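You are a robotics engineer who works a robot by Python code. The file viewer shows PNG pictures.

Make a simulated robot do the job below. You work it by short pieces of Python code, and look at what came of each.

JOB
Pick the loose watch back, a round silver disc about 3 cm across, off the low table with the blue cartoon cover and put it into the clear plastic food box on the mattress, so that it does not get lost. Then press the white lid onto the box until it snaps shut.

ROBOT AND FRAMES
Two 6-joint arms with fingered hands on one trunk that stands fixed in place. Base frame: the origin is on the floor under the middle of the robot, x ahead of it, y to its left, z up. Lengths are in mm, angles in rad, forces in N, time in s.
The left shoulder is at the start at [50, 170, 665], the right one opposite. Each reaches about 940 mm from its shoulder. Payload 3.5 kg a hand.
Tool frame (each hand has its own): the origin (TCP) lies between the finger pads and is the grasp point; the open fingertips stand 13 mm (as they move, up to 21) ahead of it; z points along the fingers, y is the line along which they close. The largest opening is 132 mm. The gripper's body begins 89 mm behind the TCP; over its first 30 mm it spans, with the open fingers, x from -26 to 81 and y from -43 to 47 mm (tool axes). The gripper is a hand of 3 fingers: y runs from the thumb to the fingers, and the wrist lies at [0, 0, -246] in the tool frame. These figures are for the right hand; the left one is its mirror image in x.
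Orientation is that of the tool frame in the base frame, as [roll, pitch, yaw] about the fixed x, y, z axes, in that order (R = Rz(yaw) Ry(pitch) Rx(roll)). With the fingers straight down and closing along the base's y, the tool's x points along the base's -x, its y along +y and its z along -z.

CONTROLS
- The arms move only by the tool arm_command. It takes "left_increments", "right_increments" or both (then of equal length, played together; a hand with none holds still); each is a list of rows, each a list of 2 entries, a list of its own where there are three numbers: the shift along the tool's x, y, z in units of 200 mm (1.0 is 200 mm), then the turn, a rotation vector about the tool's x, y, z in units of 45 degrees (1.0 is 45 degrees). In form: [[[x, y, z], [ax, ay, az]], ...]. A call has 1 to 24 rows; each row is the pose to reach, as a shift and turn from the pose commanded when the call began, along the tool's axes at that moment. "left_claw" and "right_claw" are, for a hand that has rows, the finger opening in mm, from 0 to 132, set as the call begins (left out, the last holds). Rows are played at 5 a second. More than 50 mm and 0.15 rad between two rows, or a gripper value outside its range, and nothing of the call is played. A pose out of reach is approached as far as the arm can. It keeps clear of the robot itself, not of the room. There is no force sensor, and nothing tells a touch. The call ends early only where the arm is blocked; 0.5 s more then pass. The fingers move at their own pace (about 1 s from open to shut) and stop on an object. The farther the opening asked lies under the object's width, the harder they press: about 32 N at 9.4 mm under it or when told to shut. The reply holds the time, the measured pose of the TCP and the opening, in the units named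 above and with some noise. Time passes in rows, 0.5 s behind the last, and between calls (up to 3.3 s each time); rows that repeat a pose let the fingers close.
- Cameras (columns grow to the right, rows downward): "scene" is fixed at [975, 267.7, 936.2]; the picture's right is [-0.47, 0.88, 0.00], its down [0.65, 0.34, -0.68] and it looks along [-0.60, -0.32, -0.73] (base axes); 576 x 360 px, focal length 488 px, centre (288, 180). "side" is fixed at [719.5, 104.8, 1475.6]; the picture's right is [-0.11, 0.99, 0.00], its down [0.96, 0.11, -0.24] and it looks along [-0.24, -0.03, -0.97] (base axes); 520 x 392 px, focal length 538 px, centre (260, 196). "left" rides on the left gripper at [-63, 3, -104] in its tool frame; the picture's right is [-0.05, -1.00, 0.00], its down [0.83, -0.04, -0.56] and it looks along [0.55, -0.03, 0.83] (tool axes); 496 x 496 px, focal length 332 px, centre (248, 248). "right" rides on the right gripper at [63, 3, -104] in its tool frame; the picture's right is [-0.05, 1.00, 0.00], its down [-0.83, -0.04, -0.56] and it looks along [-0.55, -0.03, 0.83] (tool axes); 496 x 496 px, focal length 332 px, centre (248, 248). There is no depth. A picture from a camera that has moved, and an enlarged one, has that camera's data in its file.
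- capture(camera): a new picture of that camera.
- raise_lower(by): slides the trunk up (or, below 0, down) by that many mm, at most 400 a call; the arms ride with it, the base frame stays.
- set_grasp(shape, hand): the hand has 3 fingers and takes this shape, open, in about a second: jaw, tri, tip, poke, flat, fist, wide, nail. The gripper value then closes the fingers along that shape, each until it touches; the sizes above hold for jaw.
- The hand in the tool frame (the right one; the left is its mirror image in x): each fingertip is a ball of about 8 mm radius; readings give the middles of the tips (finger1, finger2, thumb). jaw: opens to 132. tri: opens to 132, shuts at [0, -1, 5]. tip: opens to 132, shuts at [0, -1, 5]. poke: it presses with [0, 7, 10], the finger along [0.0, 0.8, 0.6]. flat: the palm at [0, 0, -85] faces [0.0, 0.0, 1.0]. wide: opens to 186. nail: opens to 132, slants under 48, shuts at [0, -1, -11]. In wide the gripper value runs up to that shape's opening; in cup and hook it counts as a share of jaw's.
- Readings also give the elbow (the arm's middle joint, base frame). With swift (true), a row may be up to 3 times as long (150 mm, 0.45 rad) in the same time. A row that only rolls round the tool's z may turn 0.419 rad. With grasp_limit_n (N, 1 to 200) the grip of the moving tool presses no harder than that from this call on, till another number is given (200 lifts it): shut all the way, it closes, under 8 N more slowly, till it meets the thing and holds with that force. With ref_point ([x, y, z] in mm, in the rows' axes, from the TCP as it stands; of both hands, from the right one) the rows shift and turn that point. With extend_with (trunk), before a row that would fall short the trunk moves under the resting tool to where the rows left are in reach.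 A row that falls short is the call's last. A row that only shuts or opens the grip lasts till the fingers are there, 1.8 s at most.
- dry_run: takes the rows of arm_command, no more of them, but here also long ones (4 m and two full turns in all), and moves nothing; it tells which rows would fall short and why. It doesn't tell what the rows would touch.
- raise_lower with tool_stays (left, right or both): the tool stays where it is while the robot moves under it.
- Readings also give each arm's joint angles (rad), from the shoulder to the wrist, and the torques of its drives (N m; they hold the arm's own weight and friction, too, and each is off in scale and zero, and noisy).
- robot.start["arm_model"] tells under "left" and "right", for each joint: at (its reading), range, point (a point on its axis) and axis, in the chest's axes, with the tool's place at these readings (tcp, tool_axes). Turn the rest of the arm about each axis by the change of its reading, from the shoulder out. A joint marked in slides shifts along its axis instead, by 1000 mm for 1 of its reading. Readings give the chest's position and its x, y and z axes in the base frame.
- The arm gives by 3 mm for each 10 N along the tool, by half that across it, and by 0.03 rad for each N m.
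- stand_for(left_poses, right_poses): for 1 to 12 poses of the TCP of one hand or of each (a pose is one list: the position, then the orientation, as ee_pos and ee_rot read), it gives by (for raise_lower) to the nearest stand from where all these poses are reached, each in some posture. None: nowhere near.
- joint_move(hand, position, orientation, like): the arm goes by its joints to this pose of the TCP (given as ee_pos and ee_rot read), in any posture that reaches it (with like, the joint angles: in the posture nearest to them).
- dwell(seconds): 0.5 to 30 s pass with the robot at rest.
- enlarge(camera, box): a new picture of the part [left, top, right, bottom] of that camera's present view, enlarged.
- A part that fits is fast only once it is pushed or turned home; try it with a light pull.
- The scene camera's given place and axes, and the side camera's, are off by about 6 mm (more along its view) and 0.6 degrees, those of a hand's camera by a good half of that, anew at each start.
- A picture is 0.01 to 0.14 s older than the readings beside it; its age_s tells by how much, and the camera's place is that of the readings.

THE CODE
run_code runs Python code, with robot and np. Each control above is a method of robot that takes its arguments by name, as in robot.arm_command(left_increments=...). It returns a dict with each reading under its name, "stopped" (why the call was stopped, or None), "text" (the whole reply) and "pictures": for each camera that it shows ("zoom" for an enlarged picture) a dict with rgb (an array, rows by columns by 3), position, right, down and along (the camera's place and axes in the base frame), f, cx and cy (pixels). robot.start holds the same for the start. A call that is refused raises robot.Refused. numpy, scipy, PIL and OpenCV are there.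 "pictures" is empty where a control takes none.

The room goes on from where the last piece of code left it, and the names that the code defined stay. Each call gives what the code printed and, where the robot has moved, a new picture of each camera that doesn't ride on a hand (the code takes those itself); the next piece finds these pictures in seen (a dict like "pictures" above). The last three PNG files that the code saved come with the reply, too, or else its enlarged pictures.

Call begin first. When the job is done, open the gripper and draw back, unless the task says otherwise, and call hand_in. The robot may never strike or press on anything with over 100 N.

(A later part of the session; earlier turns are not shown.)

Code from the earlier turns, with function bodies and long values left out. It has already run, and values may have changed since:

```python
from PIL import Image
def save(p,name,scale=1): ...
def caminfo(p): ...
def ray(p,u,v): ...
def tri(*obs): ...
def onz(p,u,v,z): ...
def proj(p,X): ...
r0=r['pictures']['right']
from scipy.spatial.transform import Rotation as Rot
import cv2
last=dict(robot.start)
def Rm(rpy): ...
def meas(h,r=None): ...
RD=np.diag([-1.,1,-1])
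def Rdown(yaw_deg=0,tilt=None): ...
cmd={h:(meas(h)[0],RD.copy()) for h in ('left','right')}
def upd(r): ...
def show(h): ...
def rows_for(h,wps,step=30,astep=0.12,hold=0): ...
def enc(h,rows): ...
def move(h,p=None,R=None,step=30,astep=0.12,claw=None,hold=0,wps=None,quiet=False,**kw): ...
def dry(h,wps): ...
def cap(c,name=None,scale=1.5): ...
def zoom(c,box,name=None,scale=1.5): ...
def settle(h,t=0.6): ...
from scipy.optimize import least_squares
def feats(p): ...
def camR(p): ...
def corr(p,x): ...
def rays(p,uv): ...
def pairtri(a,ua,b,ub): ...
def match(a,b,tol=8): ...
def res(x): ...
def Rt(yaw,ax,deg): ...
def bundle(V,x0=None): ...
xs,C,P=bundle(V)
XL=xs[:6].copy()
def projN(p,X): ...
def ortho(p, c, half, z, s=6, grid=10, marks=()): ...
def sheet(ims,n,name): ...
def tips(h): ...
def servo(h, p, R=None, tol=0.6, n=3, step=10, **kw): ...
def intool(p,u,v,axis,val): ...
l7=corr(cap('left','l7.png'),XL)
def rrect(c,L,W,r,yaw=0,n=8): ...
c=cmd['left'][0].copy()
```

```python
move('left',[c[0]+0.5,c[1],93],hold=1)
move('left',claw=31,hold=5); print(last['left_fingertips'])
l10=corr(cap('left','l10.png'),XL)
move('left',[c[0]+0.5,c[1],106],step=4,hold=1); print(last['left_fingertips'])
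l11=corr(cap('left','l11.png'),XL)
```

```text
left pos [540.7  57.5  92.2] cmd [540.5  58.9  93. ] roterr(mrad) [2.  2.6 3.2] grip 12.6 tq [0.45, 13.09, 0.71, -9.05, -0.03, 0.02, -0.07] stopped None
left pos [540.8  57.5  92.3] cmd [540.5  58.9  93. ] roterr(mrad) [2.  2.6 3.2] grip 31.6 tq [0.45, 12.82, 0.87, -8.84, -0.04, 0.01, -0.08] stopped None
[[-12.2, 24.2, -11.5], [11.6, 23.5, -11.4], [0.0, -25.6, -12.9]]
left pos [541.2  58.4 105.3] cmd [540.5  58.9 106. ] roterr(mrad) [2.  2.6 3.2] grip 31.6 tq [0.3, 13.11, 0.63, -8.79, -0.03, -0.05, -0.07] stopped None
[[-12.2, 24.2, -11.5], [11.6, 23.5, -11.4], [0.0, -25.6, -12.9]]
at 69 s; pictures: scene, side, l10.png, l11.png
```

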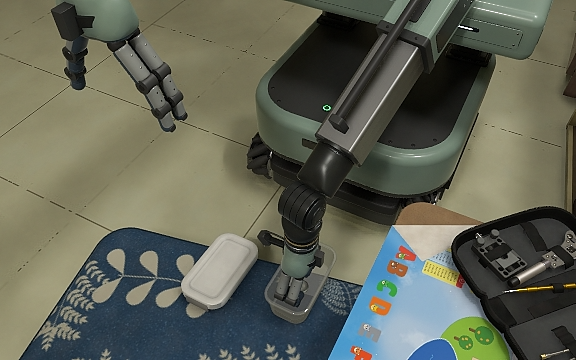

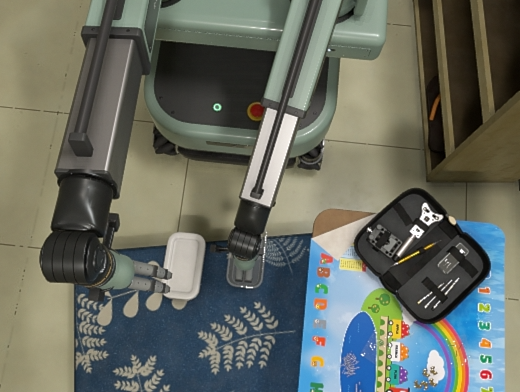

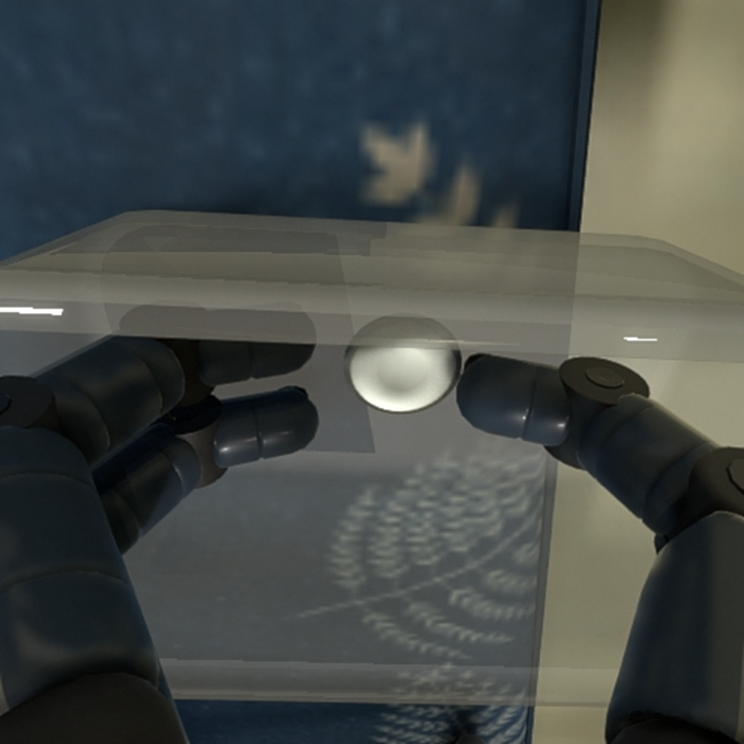

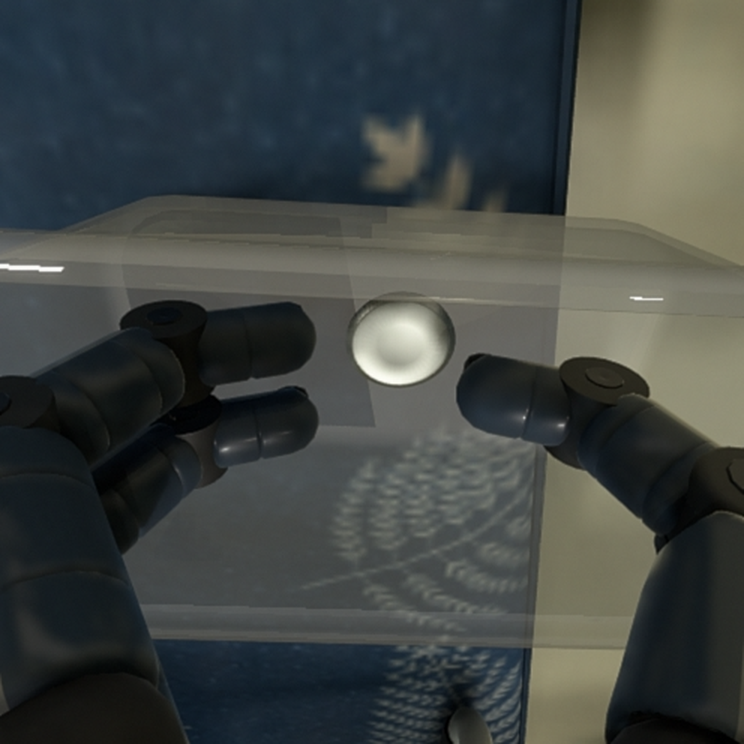

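```python
move('left',[c[0]+0.5,c[1],230],step=12)
move('right',[600,-330,577],RD)
r=robot.set_grasp(shape='jaw',hand='left'); upd(r)
BV=[]
def view(h,p,R,lst,**kw):
    move(h,p,R,quiet=True,astep=0.14,hold=1,**kw); show(h); v=cap(h); lst.append(v); return v
view('left',[541,58,230],Rdown(-90),BV,claw=132)
view('left',[580,-70,230],Rdown(-90),BV)
view('left',[610,-95,230],Rdown(0),BV)
view('left',[620,-20,240],Rdown(0),BV)
view('left',[570,58,250],Rdown(0),BV)
view('left',[560,-95,230],Rdown(70),BV)
sheet([v['rgb'] for v in BV],3,'m.png')
```

```text
left pos [540.8  59.1 230.7] cmd [540.5  58.9 230. ] roterr(mrad) [2.  2.6 3.2] grip 31.6 tq [0.29, 13.12, 0.67, -5.64, -0.04, -0.04, -0.08] stopped None
right pos [ 599.9 -329.2  578.7] cmd [ 600. -330.  577.] roterr(mrad) [-0.6  0.  -0.6] grip 131.6 tq [-0.09, 14.55, -0.64, 6.89, 0.04, 0.06, 0.07] stopped None
left pos [540.6  58.6 231.3] cmd [541.  58. 230.] roterr(mrad) [2.  2.6 3.2] grip 132.0 tq [0.23, 13.08, 0.8, -5.67, -0.05, 0.0, -0.04] stopped None
left pos [579.7 -68.9 232.1] cmd [580. -70. 230.] roterr(mrad) [4.  2.6 3.2] grip 132.0 tq [0.43, 14.74, 0.77, -5.28, 0.01, 0.12, -0.09] stopped None
left pos [610.4 -96.1 229.4] cmd [610. -95. 230.] roterr(mrad) [-0.6  3.   0.6] grip 132.0 tq [0.07, 16.06, 0.89, -5.06, -0.05, 0.01, -0.1] stopped None
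left pos [620.4 -20.7 239.3] cmd [620. -20. 240.] roterr(mrad) [-1.6  3.  -0.6] grip 132.0 tq [0.81, 15.53, 0.68, -4.49, -0.09, -0.01, -0.11] stopped None
left pos [568.7  57.5 250.4] cmd [570.  58. 250.] roterr(mrad) [-1.6  3.  -0.6] grip 132.0 tq [0.33, 13.58, 0.7, -4.83, -0.09, -0.01, -0.04] stopped None
left pos [562.3 -68.1 232.4] cmd [560. -95. 230.] roterr(mrad) [  -4.2    5.  -218.1] grip 132.0 tq [0.01, 14.23, 0.58, -5.04, 0.01, 0.04, -0.05] stopped None
at 86 s; pictures: scene, side, m.png
```

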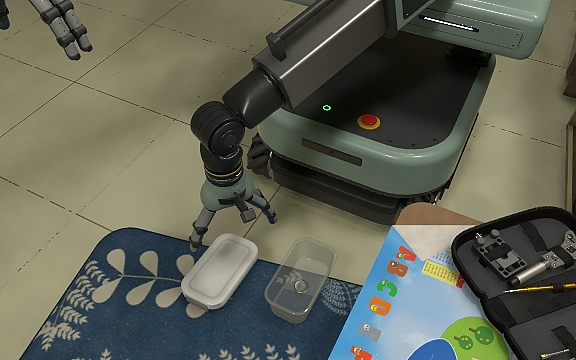

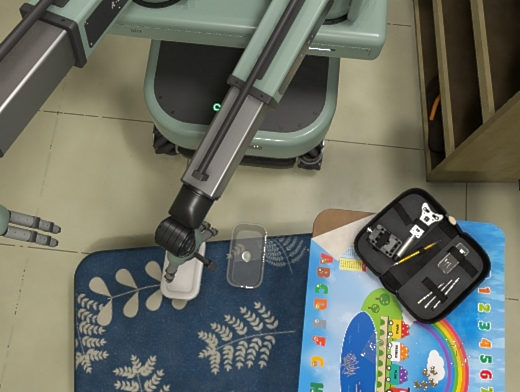

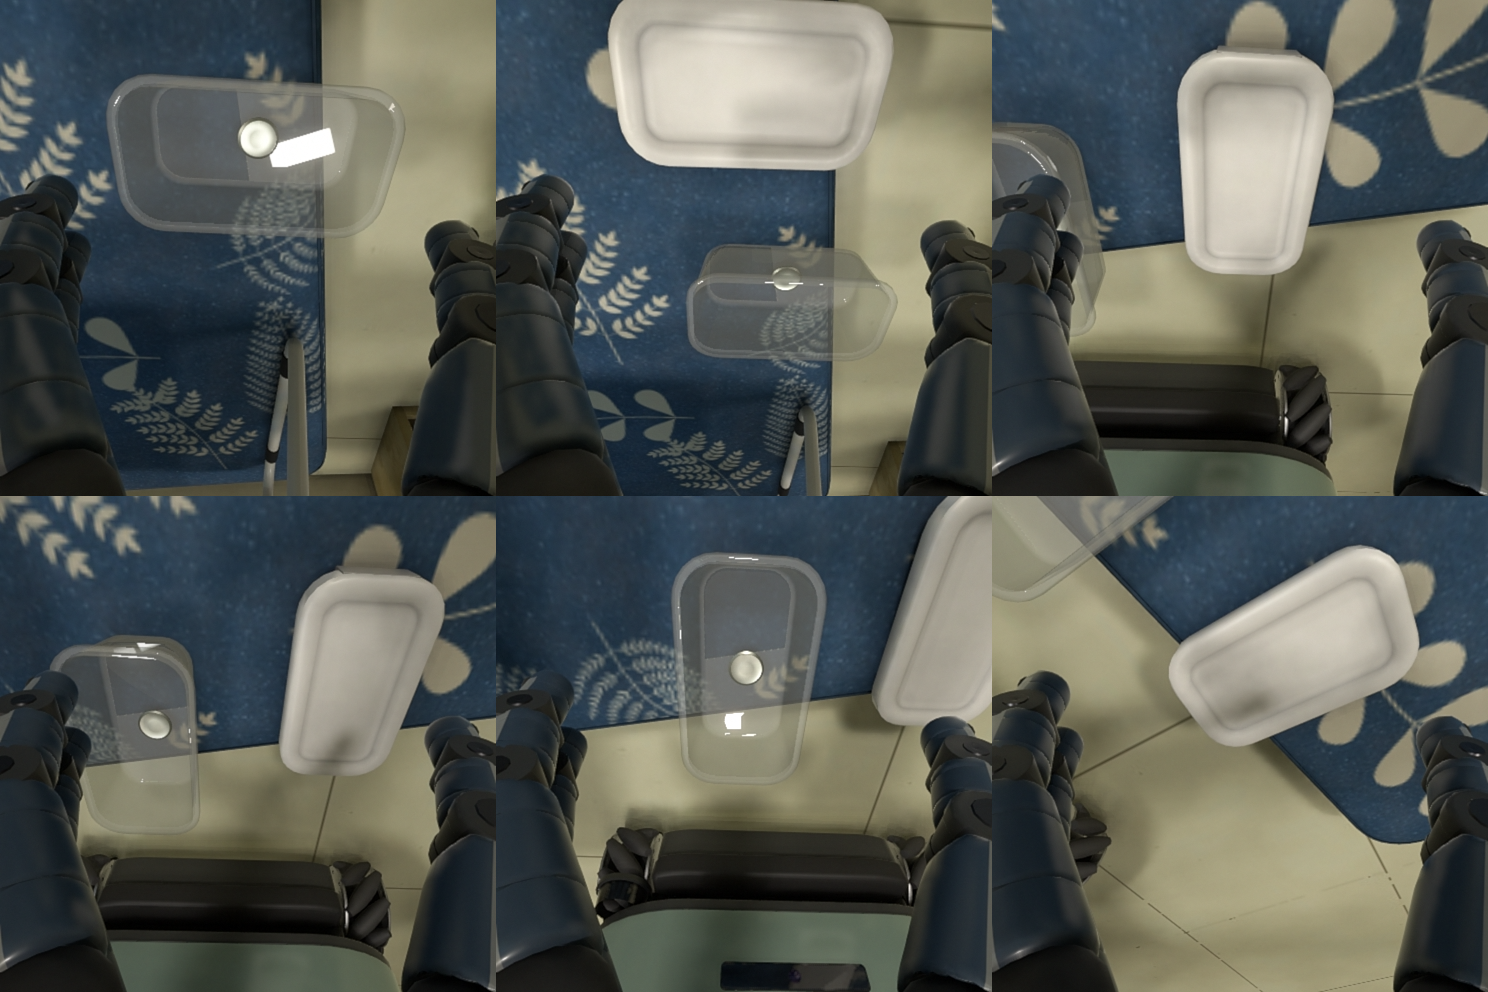

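```python
cmd['left']=meas('left')
r=move('left',[570,-70,240],Rdown(20),hold=1)
print(r['text'][:300])
B=[corr(v,XL) for v in BV]
sheet([ortho(B[i],(575,-98),(95,60),112,s=4) for i in (1,2,3,5)],4,'m.png')
```

```text
left pos [570.2 -70.2 239.8] cmd [570. -70. 240.] roterr(mrad) [-2.5  2.3  6.5] grip 132.0 tq [0.0, 14.45, 0.51, -4.93, -0.06, 0.04, -0.1] stopped None
time_s: 87.8
left_ee_pos: [570.2, -70.2, 239.8]
left_ee_rot: [-3.14, -0.003, -2.786]
left_grip_width: 132.0
left_shape: jaw
left_fingertips: [[-11.5, 74.8, 5.6], [11.7, 74.3, 4.5], [0.0, -74.5, 4.0]]
left_joint angles: [-0.431, 1.271, 0.0, 0.18, 0.002, -1.271, 2.356]
left_joint torques: [0.0, 14.45,
at 88 s; pictures: scene, side, m.png
```

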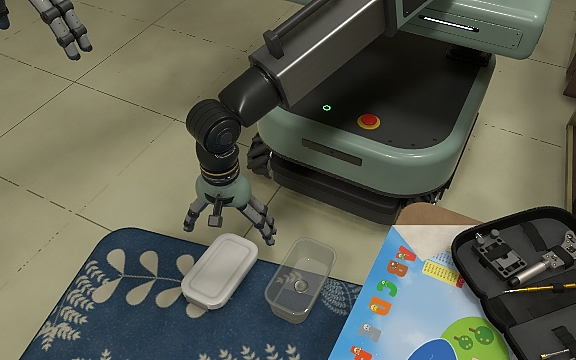

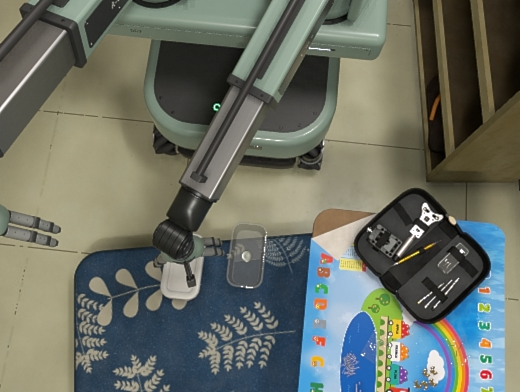

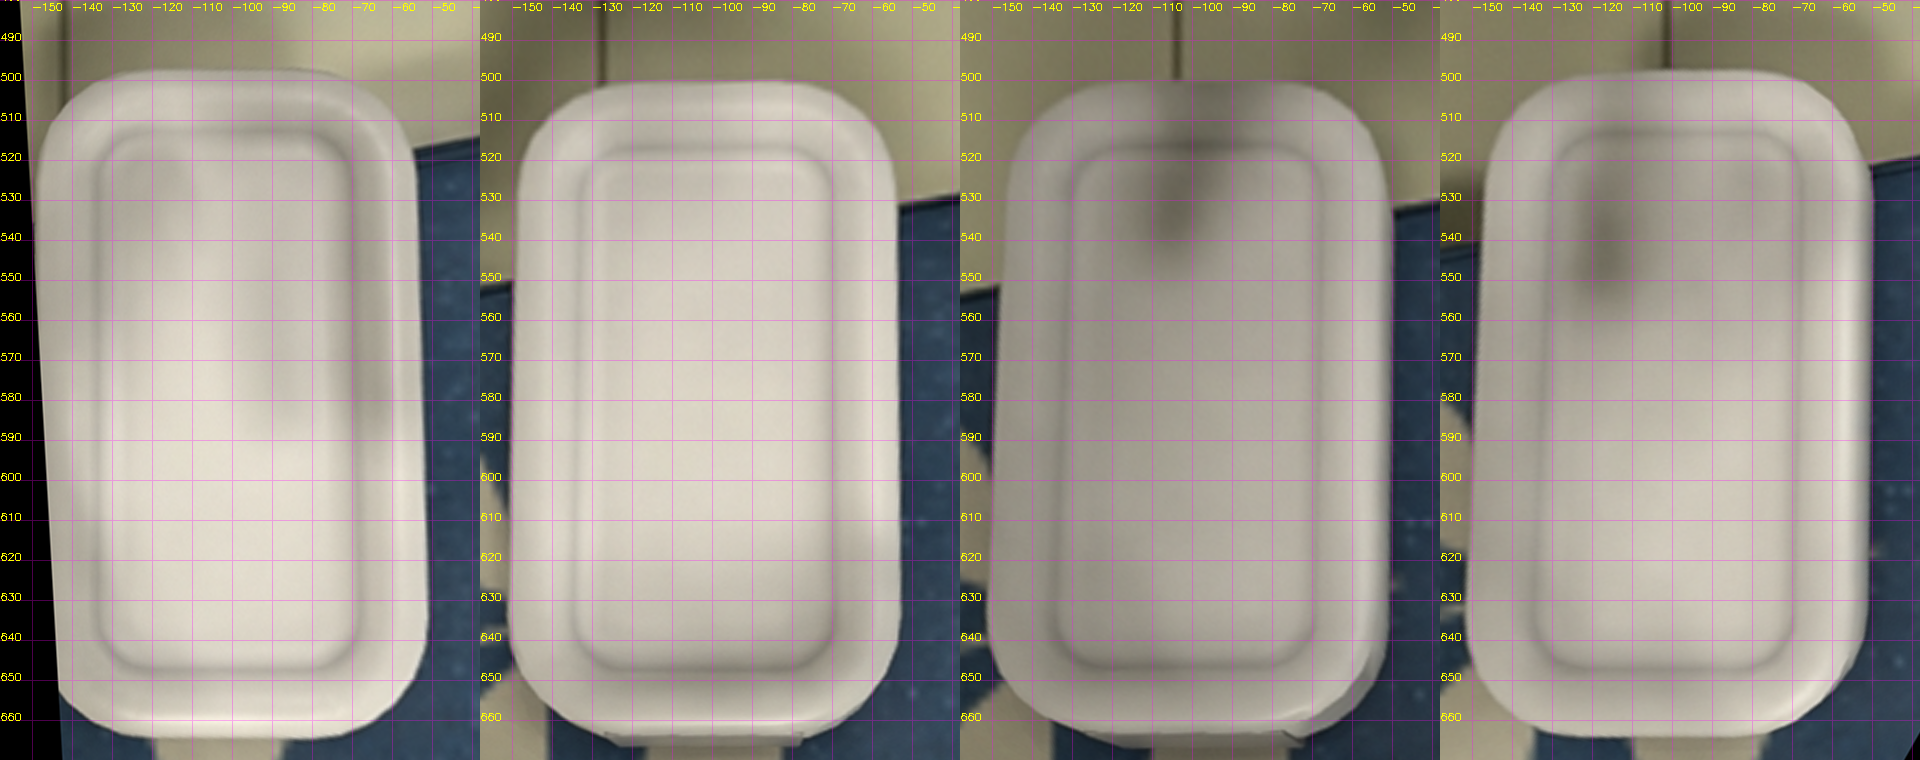

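```python
move('left',[570,20,300],Rdown(0),hold=1)
RV=[]
Robs=Rot.from_euler('x',46,degrees=True).as_matrix()@Rdown(90)
print(Robs.round(2).tolist())
dry('right',[([600,-260,350],RD),([580,-260,300],Rdown(90)),([570,-270,165],Robs)])
```

```text
left pos [569.7  19.2 301.4] cmd [570.  20. 300.] roterr(mrad) [-4.6 -1.   5.6] grip 132.0 tq [0.56, 14.1, 0.61, -3.28, -0.11, -0.05, -0.07] stopped None
[[-0.0, -1.0, 0.0], [-0.69, 0.0, 0.72], [-0.72, 0.0, -0.69]]
right hand would fall short: row 2, 3 (row 2: joint 6 at its end (1 is at the shoulder); short by 10.0 mm and 0.297 rad; another posture of the arm reaches the last pose; with extend_with the robot looks for a place from which the rows are in reach)
right fingertips at the last pose, as now bent (base frame): [[496.0, -275.0, 153.0], [496.0, -258.0, 170.0], [645.0, -267.0, 162.0]]
at 89 s; pictures: scene, side
```

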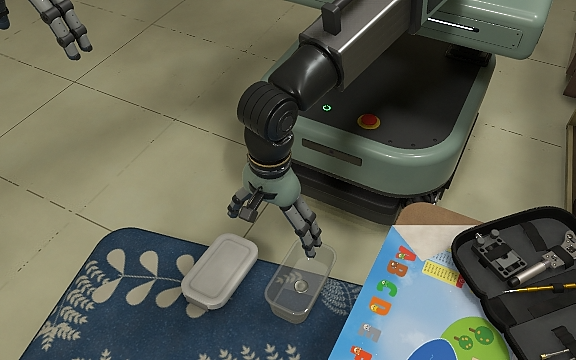

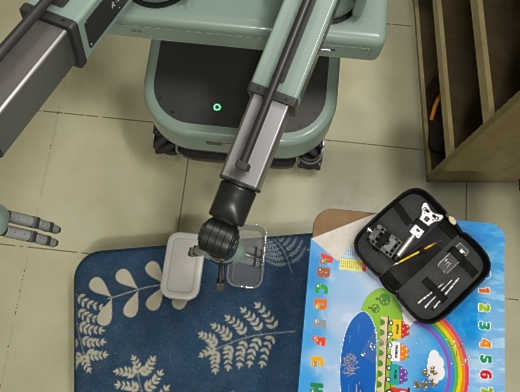

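```python
def dry(h,wps,ret=False):
    rows=rows_for(h,wps,step=1e4,astep=1.0)
    r=robot.dry_run(**{h+'_increments':enc(h,rows)})
    if ret: return 'every row' in r['text']
    print(r['text'])
dry('right',[([600,-300,350],RD),([580,-300,300],Rdown(-90)),([580,-300,300],Rdown(-180)),([570,-300,280],Rot.from_euler('x',30,degrees=True).as_matrix()@Rdown(-230)),([560,-270,175],Robs)])
dry('right',[([600,-300,350],RD),([570,-300,280],Rot.from_euler('x',30,degrees=True).as_matrix()@Rdown(30)),([560,-270,175],Robs)])
```

```text
right hand would fall short: row 6, 7, 8 (row 6: joint 6 at its end (1 is at the shoulder); short by 5.0 mm and 1.676 rad; another posture of the arm reaches the last pose; with extend_with the robot looks for a place from which the rows are in reach)
right fingertips at the last pose, as now bent (base frame): [[486.0, -275.0, 163.0], [486.0, -258.0, 180.0], [635.0, -267.0, 172.0]]
right hand would fall short: row 3, 4 (row 3: joint 6 at its end (1 is at the shoulder); short by 20.0 mm and 0.209 rad; another posture of the arm reaches the last pose; with extend_with the robot looks for a place from which the rows are in reach)
right fingertips at the last pose, as now bent (base frame): [[486.0, -275.0, 163.0], [486.0, -258.0, 180.0], [635.0, -267.0, 172.0]]
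at 89 s; pictures: scene, side
```

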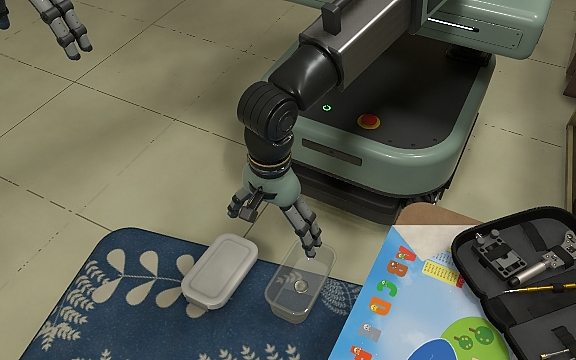

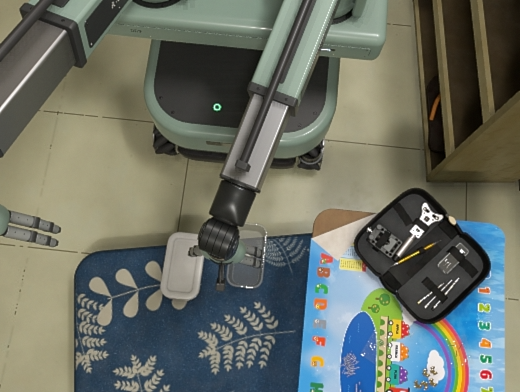

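```python
Robs2=Robs@Rot.from_euler('z',25,degrees=True).as_matrix()
W=[([600,-300,350],RD),([570,-300,280],Rot.from_euler('x',30,degrees=True).as_matrix()@Rdown(30)),([560,-290,175],Robs2)]
ok=dry('right',W,True); print(ok)
if ok:
    view('right',[640,-200,420],RD,RV)
    view('right',[560,-150,330],RD,RV)
    view('right',[560,-200,300],Rdown(-40),RV)
    view('right',[600,-260,300],Rdown(45),RV)
    view('right',*W[1],RV)
    view('right',*W[2],RV)
    sheet([v['rgb'] for v in RV],3,'m.png')
```

```text
False
at 89 s; pictures: scene, side
```

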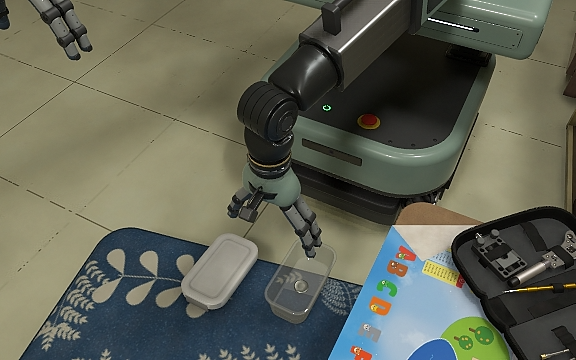

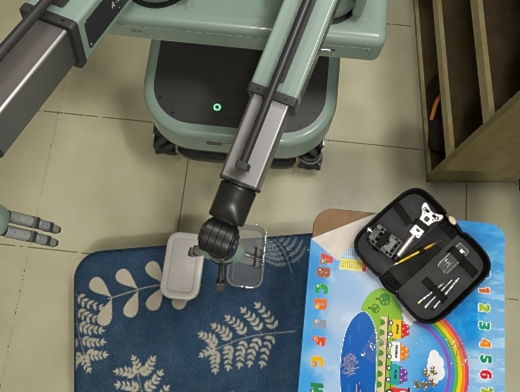

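```python
AM=robot.start['arm_model']
def fk(h,q):
    m=AM[h];p=np.array(m['tcp'],float);R=np.array(m['tool_axes'],float).T
    for i in range(6,-1,-1):
        d=q[i]-m['at'][i];a=np.array(m['axis'][i]);o=np.array(m['point'][i])
        if not a.any(): continue
        if m['slides'][i]: p=p+a*1000*d
        else:
            Q=Rot.from_rotvec(a/np.linalg.norm(a)*d).as_matrix();p=o+Q@(p-o);R=Q@R
    return p+np.array(last['chest position']),R
def ik(h,p,R,q0=None):
    q0=np.array(last[h+'_joint angles'] if q0 is None else q0,float)
    def f(q):
        a,b=fk(h,q);return np.r_[(a-p)/300,Rot.from_matrix(b.T@R).as_rotvec(),q[2]]
    s=least_squares(f,q0);return s.x
np.set_printoptions(precision=2,suppress=True)
print(fk('right',last['right_joint angles'])[0],last['right_ee_pos'])
for p,R in W: print(ik('right',np.array(p),R))
for yaw in (50,60,70):
  for tilt in (30,45):
    R=Rdown(yaw)@Rot.from_euler('y',-tilt,degrees=True).as_matrix()
    for p in ([430,-230,175],[480,-260,175]):
        print(yaw,tilt,p,ik('right',np.array(p),R),R@np.array([-.55,0,.83]))
```

```text
[ 600.21 -330.37  579.01] [599.5, -328.9, 578.5]
[ 0.23  1.45  0.    0.15 -0.   -1.45 -1.8 ]
[ 0.45  1.28  0.    0.18  0.47 -1.53 -2.62]
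[ 0.53  1.07 -0.    0.25  0.67 -1.56 -3.41]
50 30 [430, -230, 175] [ 0.47  0.88 -0.    0.02  0.68 -0.88 -3.36] [ 0.57  0.68 -0.44]
50 30 [480, -260, 175] [ 0.48  0.96  0.    0.06  0.65 -0.95 -3.31] [ 0.57  0.68 -0.44]
50 45 [430, -230, 175] [ 0.62  0.81  0.    0.04  0.98 -1.02 -3.7 ] [ 0.63  0.75 -0.2 ]
50 45 [480, -260, 175] [ 0.61  0.89 -0.    0.08  0.94 -1.05 -3.62] [ 0.63  0.75 -0.2 ]
60 30 [430, -230, 175] [ 0.48  0.91 -0.    0.03  0.64 -0.99 -3.48] [ 0.45  0.77 -0.44]
60 30 [480, -260, 175] [ 0.49  0.99  0.    0.08  0.61 -1.06 -3.43] [ 0.45  0.77 -0.44]
60 45 [430, -230, 175] [ 0.62  0.85  0.    0.06  0.88 -1.14 -3.75] [ 0.49  0.85 -0.2 ]
60 45 [480, -260, 175] [ 0.61  0.92  0.    0.1   0.86 -1.18 -3.68] [ 0.49  0.85 -0.2 ]
70 30 [430, -230, 175] [ 0.48  0.94 -0.    0.05  0.59 -1.1  -3.59] [ 0.3   0.84 -0.44]
70 30 [480, -260, 175] [ 0.49  1.01  0.    0.1   0.57 -1.15 -3.55] [ 0.3   0.84 -0.44]
70 45 [430, -230, 175] [ 0.61  0.89  0.    0.08  0.8  -1.26 -3.8 ] [ 0.33  0.92 -0.2 ]
70 45 [480, -260, 175] [ 0.6   0.96 -0.    0.13  0.79 -1.3  -3.75] [ 0.33  0.92 -0.2 ]
at 89 s; pictures: none, as the robot has not moved
```

```python
Rob=Rdown(80)@Rot.from_euler('y',-45,degrees=True).as_matrix()
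pob=np.array([520,-280,175.])
qob=ik('right',pob,Rob,[0.6,1.0,0,0.15,0.75,-1.35,2.5]); print(qob)
qa=ik('right',np.array([580,-280,300.]),Rdown(-200),[0.2,1.3,0,0.15,0,-1.3,1.8]); print(qa)
def jpath(h,qa,qb,n=8): return [fk(h,qa+(qb-qa)*t) for t in np.linspace(0,1,n+1)[1:]]
JP=jpath('right',qa,qob)
for p,R in JP: print(p)
W=[([600,-220,400],RD),([540,-200,300],RD),([580,-230,300],Rdown(-90)),([600,-230,300],Rdown(-160)),([580,-280,300],Rdown(-200))]
ok=dry('right',W+JP,True); print(ok)
if ok:
    for p,R in W: view('right',p,R,RV)
    move('right',wps=JP[:4],hold=1); RV.append(cap('right'))
    move('right',wps=JP[4:],hold=1); RV.append(cap('right'))
    sheet([v['rgb'] for v in RV],4,'m.png')
```

```text
[ 0.57  1.03  0.    0.19  0.72 -1.44  2.49]
[ 0.2   1.35  0.    0.13 -0.   -1.35  1.72]
[ 569.2  -280.38  277.38]
[ 559.09 -280.02  256.93]
[ 549.88 -279.22  238.61]
[ 541.71 -278.3   222.33]
[ 534.66 -277.59  207.98]
[ 528.74 -277.43  195.43]
[ 523.9  -278.13  184.5 ]
[ 520. -280.  175.]
False
at 89 s; pictures: scene, side
```

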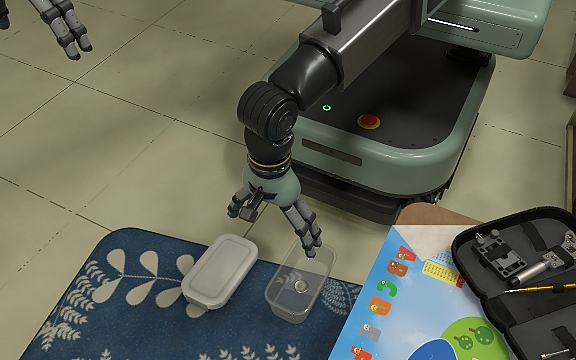

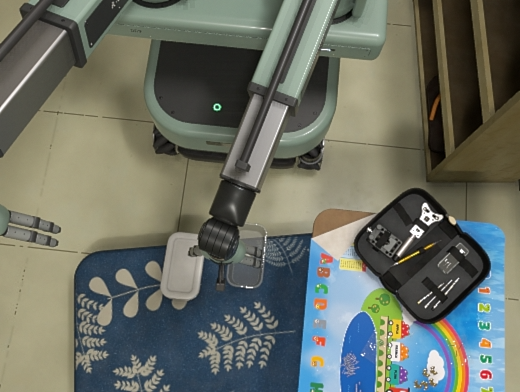

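```python
dry('right',W+JP)
q=None
for p,R in W+JP:
    q=ik('right',np.array(p,float),R,q); print(q)
```

```text
right hand would fall short: row 7, 8, 9, 10, 11, 12, 13, 14, 15 (row 7: joint 6 at its end (1 is at the shoulder); short by 16.0 mm and 1.518 rad; another posture of the arm reaches the last pose; with extend_with the robot looks for a place from which the rows are in reach)
right fingertips at the last pose, as now bent (base frame): [[446.0, -272.0, 163.0], [449.0, -255.0, 180.0], [594.0, -290.0, 172.0]]
[ 0.09  1.54  0.    0.13 -0.   -1.54 -1.66]
[ 0.06  1.33 -0.    0.09 -0.   -1.33 -1.63]
[ 0.11  1.35  0.    0.13 -0.   -1.35 -0.11]
[ 0.11  1.36 -0.    0.15 -0.   -1.36  1.11]
[ 0.2   1.35 -0.    0.13 -0.   -1.35  1.72]
[ 0.25  1.31 -0.    0.14  0.09 -1.36  1.81]
[ 0.29  1.27 -0.    0.15  0.18 -1.37  1.91]
[ 0.34  1.23  0.    0.16  0.27 -1.39  2.01]
[ 0.39  1.19  0.    0.16  0.36 -1.4   2.1 ]
[ 0.43  1.15 -0.    0.17  0.45 -1.41  2.2 ]
[ 0.48  1.11  0.    0.18  0.54 -1.42  2.3 ]
[ 0.52  1.07 -0.    0.18  0.63 -1.43  2.4 ]
[ 0.57  1.03 -0.    0.19  0.72 -1.44  2.49]
at 89 s; pictures: scene, side
```

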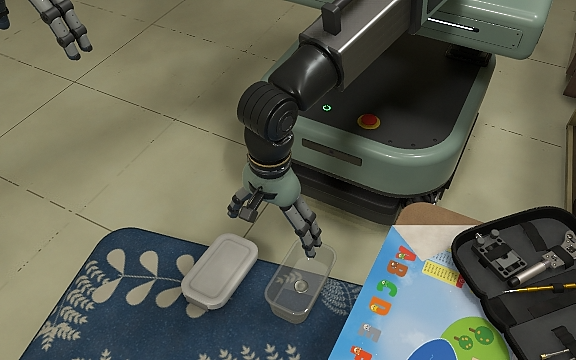

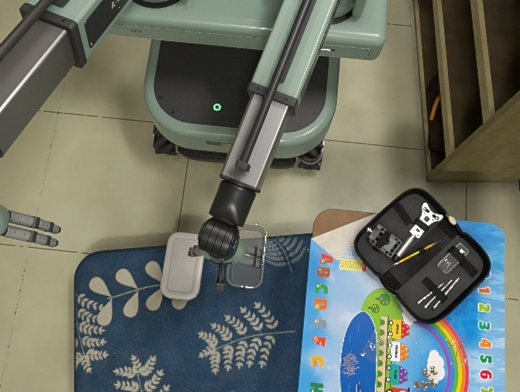

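```python
good=True
for p,R in W:
    if not dry('right',[(p,R)],True): dry('right',[(p,R)]); good=False; break
    view('right',p,R,RV)
if good and dry('right',JP,True):
    move('right',wps=JP[:4],hold=1); RV.append(cap('right'))
    move('right',wps=JP[4:],hold=1); RV.append(cap('right'))
sheet([v['rgb'] for v in RV],4,'m.png')
```

```text
right pos [ 600.8 -220.3  399.3] cmd [ 600. -220.  400.] roterr(mrad) [-2.59  0.   -0.59] grip 131.6 tq [0.56, 13.6, -0.56, -0.43, 0.18, 0.17, -0.1] stopped None
right pos [ 540.9 -199.   300.9] cmd [ 540. -200.  300.] roterr(mrad) [-0.59  0.   -0.59] grip 131.6 tq [0.54, 11.72, -0.34, -4.69, 0.15, 0.16, -0.06] stopped None
right pos [ 580.1 -229.5  298.8] cmd [ 580. -230.  300.] roterr(mrad) [-2.    1.59 -0.8 ] grip 131.6 tq [0.56, 13.33, -0.26, -4.78, 0.02, 0.16, -0.01] stopped None
right pos [ 599.4 -231.3  300.5] cmd [ 600. -230.  300.] roterr(mrad) [-3.12  0.99  0.94] grip 131.6 tq [0.05, 13.97, -0.65, -3.58, 0.02, 0.24, 0.04] stopped None
right pos [ 578.5 -279.9  301.6] cmd [ 580. -280.  300.] roterr(mrad) [-1.15  1.49 -1.93] grip 131.6 tq [0.77, 14.22, -0.33, -3.82, 0.0, 0.02, 0.03] stopped None
right pos [ 542.  -277.6  223.1] cmd [ 541.71 -278.3   222.33] roterr(mrad) [ 1.83  0.74 -2.54] grip 131.6 tq [-0.36, 13.23, -0.28, -7.34, 0.45, -0.17, -0.02] stopped None
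right pos [ 520.8 -280.3  175. ] cmd [ 520. -280.  175.] roterr(mrad) [ 0.16 -2.61  2.79] grip 131.6 tq [0.64, 12.99, -0.47, -10.97, 0.69, -0.42, -0.01] stopped None
at 104 s; pictures: scene, side, m.png
```

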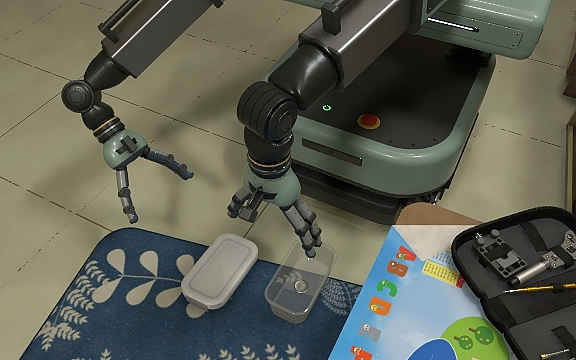

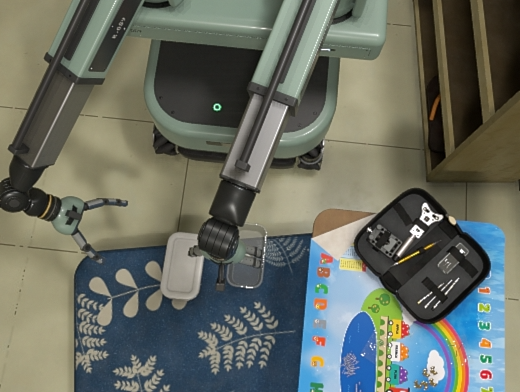

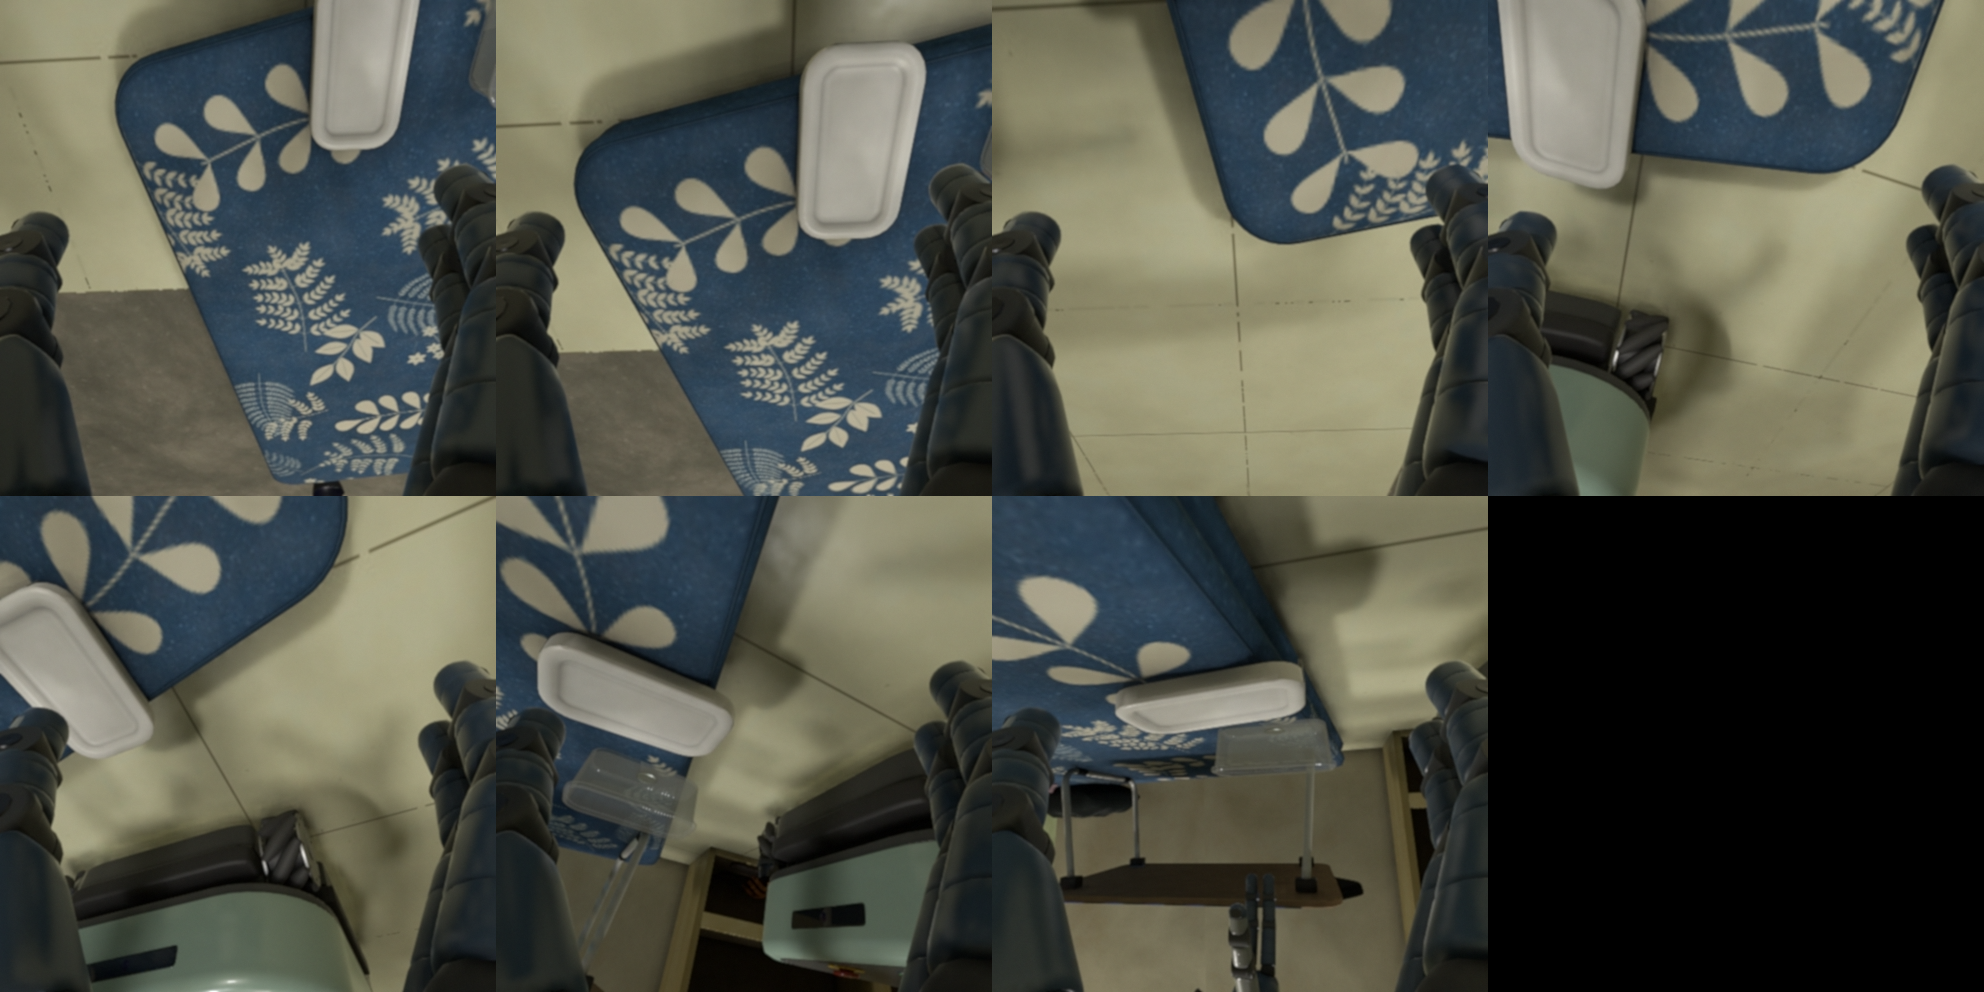

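```python
Rob=Rdown(90)@Rot.from_euler('y',-48,degrees=True).as_matrix()
pob=np.array([560,-250,160.])
print(ik('right',pob,Rob))
if dry('right',[(pob,Rob)],True): view('right',pob,Rob,RV)
def zoomat(c,X,half,name=None,flip=False,scale=1.5,xc=None):
    p=cap(c); 
    u,v=proj(p if xc is None else corr(p,xc),X)
    hx,hy=(half,half) if np.isscalar(half) else half
    H,Wd=np.asarray(p['rgb']).shape[:2]
    u=np.clip(u,hx,Wd-hx);v=np.clip(v,hy,H-hy)
    z=zoom(c,[u-hx,v-hy,u+hx,v+hy])
    if 'tcp' in p: z['tcp']=p['tcp']
    if xc is not None: z=corr(z,xc)
    if name:
        im=Image.fromarray(np.asarray(z['rgb']).astype(np.uint8))
        if flip: im=im.rotate(180)
        im.resize((int(im.width*scale),int(im.height*scale)),Image.LANCZOS).save(name)
    return z
zr=zoomat('right',[575,-100,110],150,'z.png',True,2.5)
# fit right mount against the left views
REF=[C[i] for i in (0,2,6,12)]+B
def fitcam(views,refs,pairs_self=True,prior=(3,6)):
    M=[]
    for i,v in enumerate(views):
        for b in refs:
            ua,ub=match(v,b,tol=15)
            if len(ua)>5: M.append((i,b,ua,ub))
        if pairs_self:
            for j in range(i+1,len(views)):
                ua,ub=match(v,views[j],tol=15)
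                if len(ua)>5: M.append((i,j,ua,ub))
    print('matches',sum(len(m[2]) for m in M))
    def res(x):
        Cc=[corr(corr(v,x[:6]),x[6+6*k:12+6*k]) for k,v in enumerate(views)];out=[]
        for i,b,ua,ub in M:
            X,dist,t1,t2,nn=pairtri(Cc[i],ua,Cc[b] if isinstance(b,int) else b,ub)
            out.append(dist/np.sqrt(t1**2+t2**2)*332/0.6)
        return np.r_[np.concatenate(out),x[:3]/prior[0],x[3:6]/prior[1],(x[6:].reshape(-1,6)/np.array([.4,.4,.4,1,1,1])).ravel()]
    x0=np.zeros(6+6*len(views));s=least_squares(res,x0,loss='soft_l1',max_nfev=30)
    print(np.median(np.abs(res(x0))),np.median(np.abs(s.fun)),s.x[:6],'sd',np.sqrt(np.diag(np.linalg.inv(s.jac.T@s.jac)))[:6])
    return s.x
xr=fitcam(RV+[r0],REF); XR=xr[:6].copy()
```

```text
[ 0.48  1.04  0.    0.25  0.72 -1.52  2.44]
right pos [ 560.3 -248.9  161.3] cmd [ 560. -250.  160.] roterr(mrad) [-1.76 -1.73 -4.13] grip 131.6 tq [-0.45, 14.26, -0.52, -10.74, 0.74, -0.37, -0.04] stopped None
matches 1838
1.4728270502612655 0.20286648314020106 [-2.    0.23  4.5   1.1  10.56 -5.08] sd [0.44 0.66 0.55 1.24 1.09 1.2 ]
at 105 s; pictures: scene, side, z.png
```

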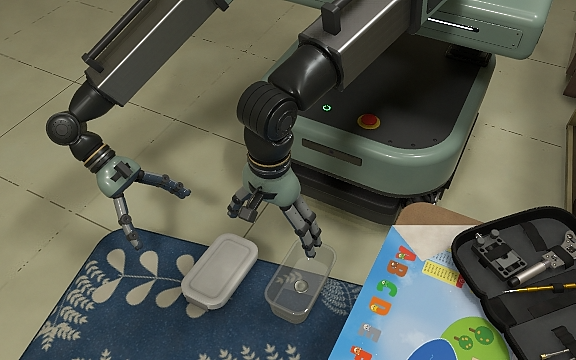

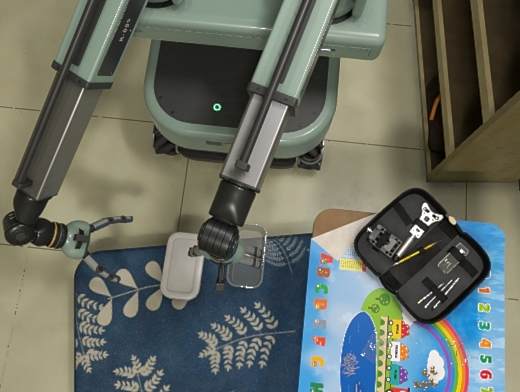

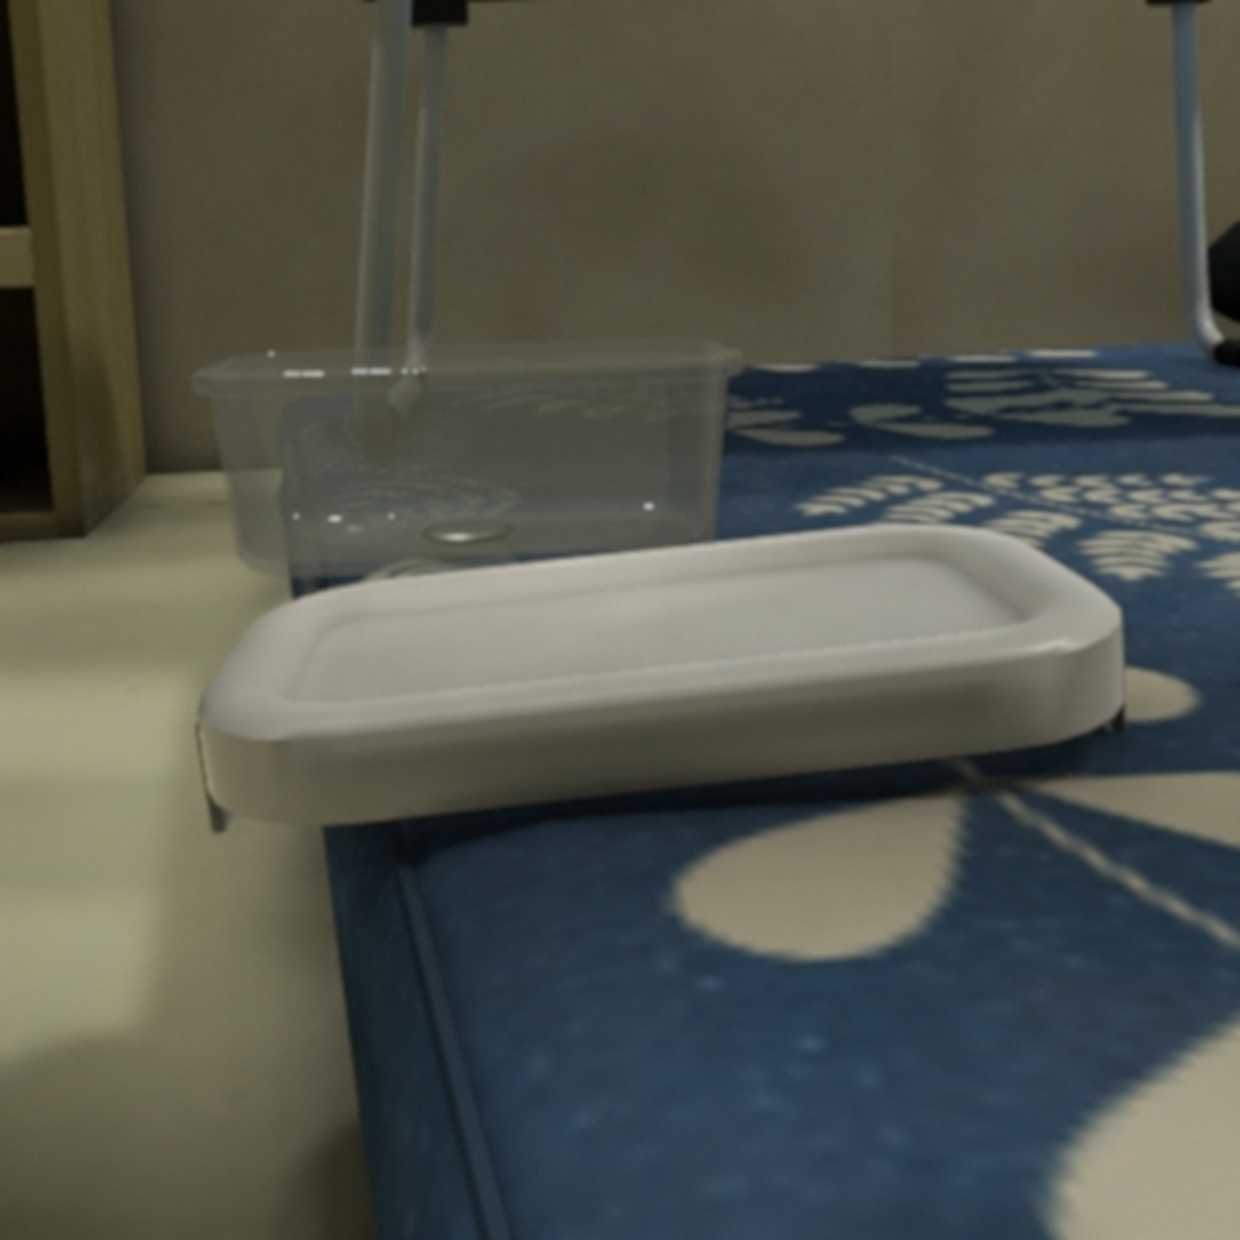

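```python
from scipy.spatial import ConvexHull
from scipy.ndimage import map_coordinates, gaussian_filter
RC=[corr(corr(v,XR),xr[6+6*k:12+6*k]) for k,v in enumerate(RV)]
zr=corr(zr,xr[6+6*7:12+6*7])
def pose6(x): return np.array(x[:3]),Rot.from_euler('xyz',x[3:6],degrees=True).as_matrix()
def lidrings(sh):
    L,Wd,r,h,ti,th=sh
    a=rrect((0,0),L,Wd,r);b=rrect((0,0),L-2*ti,Wd-2*ti,r-ti);m=rrect((0,0),L-0.6*ti,Wd-0.6*ti,r-0.3*ti)
    return [np.c_[a,np.zeros(len(a))],np.c_[a,np.full(len(a),h)],np.c_[m,np.full(len(a),h+0.7*th)],np.c_[b,np.full(len(a),h+th)]]
def world(rings,x):
    t,R=pose6(x);return [g@R.T+t for g in rings]
def hull(p,rings):
    uv=projN(p,np.vstack(rings));return uv[ConvexHull(uv).vertices]
def edgepts(p,poly,rng,sp=5,thr=3.0):
    if 'sm' not in p: p['sm']=gaussian_filter(np.asarray(p['rgb']).astype(float),(0.8,0.8,0))
    im=p['sm'];H,Wd=im.shape[:2];out=[]
    q=np.vstack([poly,poly[:1]]);s=np.r_[0,np.cumsum(np.linalg.norm(np.diff(q,axis=0),axis=1))]
    ts=np.arange(-rng,rng+.01,.25)
    for a in np.arange(0,s[-1],sp):
        i=np.searchsorted(s,a,'right')-1;d=(q[i+1]-q[i])/(s[i+1]-s[i]);c=q[i]+d*(a-s[i]);n=np.array([d[1],-d[0]])
        if not(rng+2<c[0]<Wd-rng-2 and rng+2<c[1]<H-rng-2): continue
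        pts=c+ts[:,None]*n
        pr=np.stack([np.mean([map_coordinates(im[...,k],[pts[:,1]+o*d[1]-.5,pts[:,0]+o*d[0]-.5],order=1) for o in(-1.5,0,1.5)],0) for k in range(3)],1)
        g=np.linalg.norm(pr[4:]-pr[:-4],axis=1);k=np.argmax(g)
        if g[k]>thr and 0<k<len(g)-1: out.append(c+ts[k+2]*n)
    return np.array(out).reshape(-1,2)
def sdist(poly,pts):
    a=poly;b=np.roll(poly,-1,0);d=b-a;d/=np.linalg.norm(d,axis=1)[:,None]+1e-9;n=np.c_[d[:,1],-d[:,0]]
    return (np.einsum('ijk,jk->ij',pts[:,None]-a[None],n)).max(1)
def fitsil(views,x,ringf,free,rngs=(6,4,2.5),thr=3.0):
    x=np.array(x,float);free=np.array(free)
    for rng in rngs:
        E=[edgepts(p,hull(p,world(ringf(x[6:]),x)),rng,thr=thr) for p in views]
        def res(y):
            z=x.copy();z[free]=y;Rg=world(ringf(z[6:]),z)
            return np.concatenate([sdist(hull(p,Rg),e)/p['f']*np.linalg.norm(z[:3]-p['position']) for p,e in zip(views,E) if len(e)]+[(y-x[free])*0.05])
        s=least_squares(res,x[free],loss='cauchy',f_scale=0.5);x[free]=s.x
    print('fit',x,'med',np.median(np.abs(s.fun)).round(2))
    return x
def overlay(p,rings,scale=1.5,flip=False,col=(255,0,0)):
    im=cv2.resize(np.asarray(p['rgb']).astype(np.uint8),None,fx=scale,fy=scale,interpolation=cv2.INTER_CUBIC)
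    for g in rings:
        cv2.polylines(im,[np.round((projN(p,g)*scale-.5)*16).astype(np.int32)],True,col,1,cv2.LINE_AA,4)
    return im[::-1,::-1].copy() if flip else im
LVW=[B[1],B[2],B[3],B[5],RC[1],RC[3],RC[4],RC[5],RC[6],zr]
xl=[582,-101,94,0,-4,0,165,95,27,14,6,3.5]
xl=fitsil(LVW,xl,lidrings,range(10),rngs=(9,6))
xl=fitsil(LVW,xl,lidrings,range(12),rngs=(4,2.5,2))
sheet([overlay(p,[world(lidrings(xl[6:]),xl)[k] for k in(0,1,3)],1.3) for p in (B[1],B[2],B[3],RC[5],RC[6],zr)],3,'m.png')
```

```text
fit [ 580.19 -101.51   95.15    0.93   -3.93   -0.17  168.15   97.29   28.72
   15.24    6.      3.5 ] med 0.43
fit [ 580.12 -101.4    95.88    1.75   -3.96   -0.1   167.94   97.2    28.39
   15.18    1.94    0.73] med 0.32
at 105 s; pictures: m.png
```

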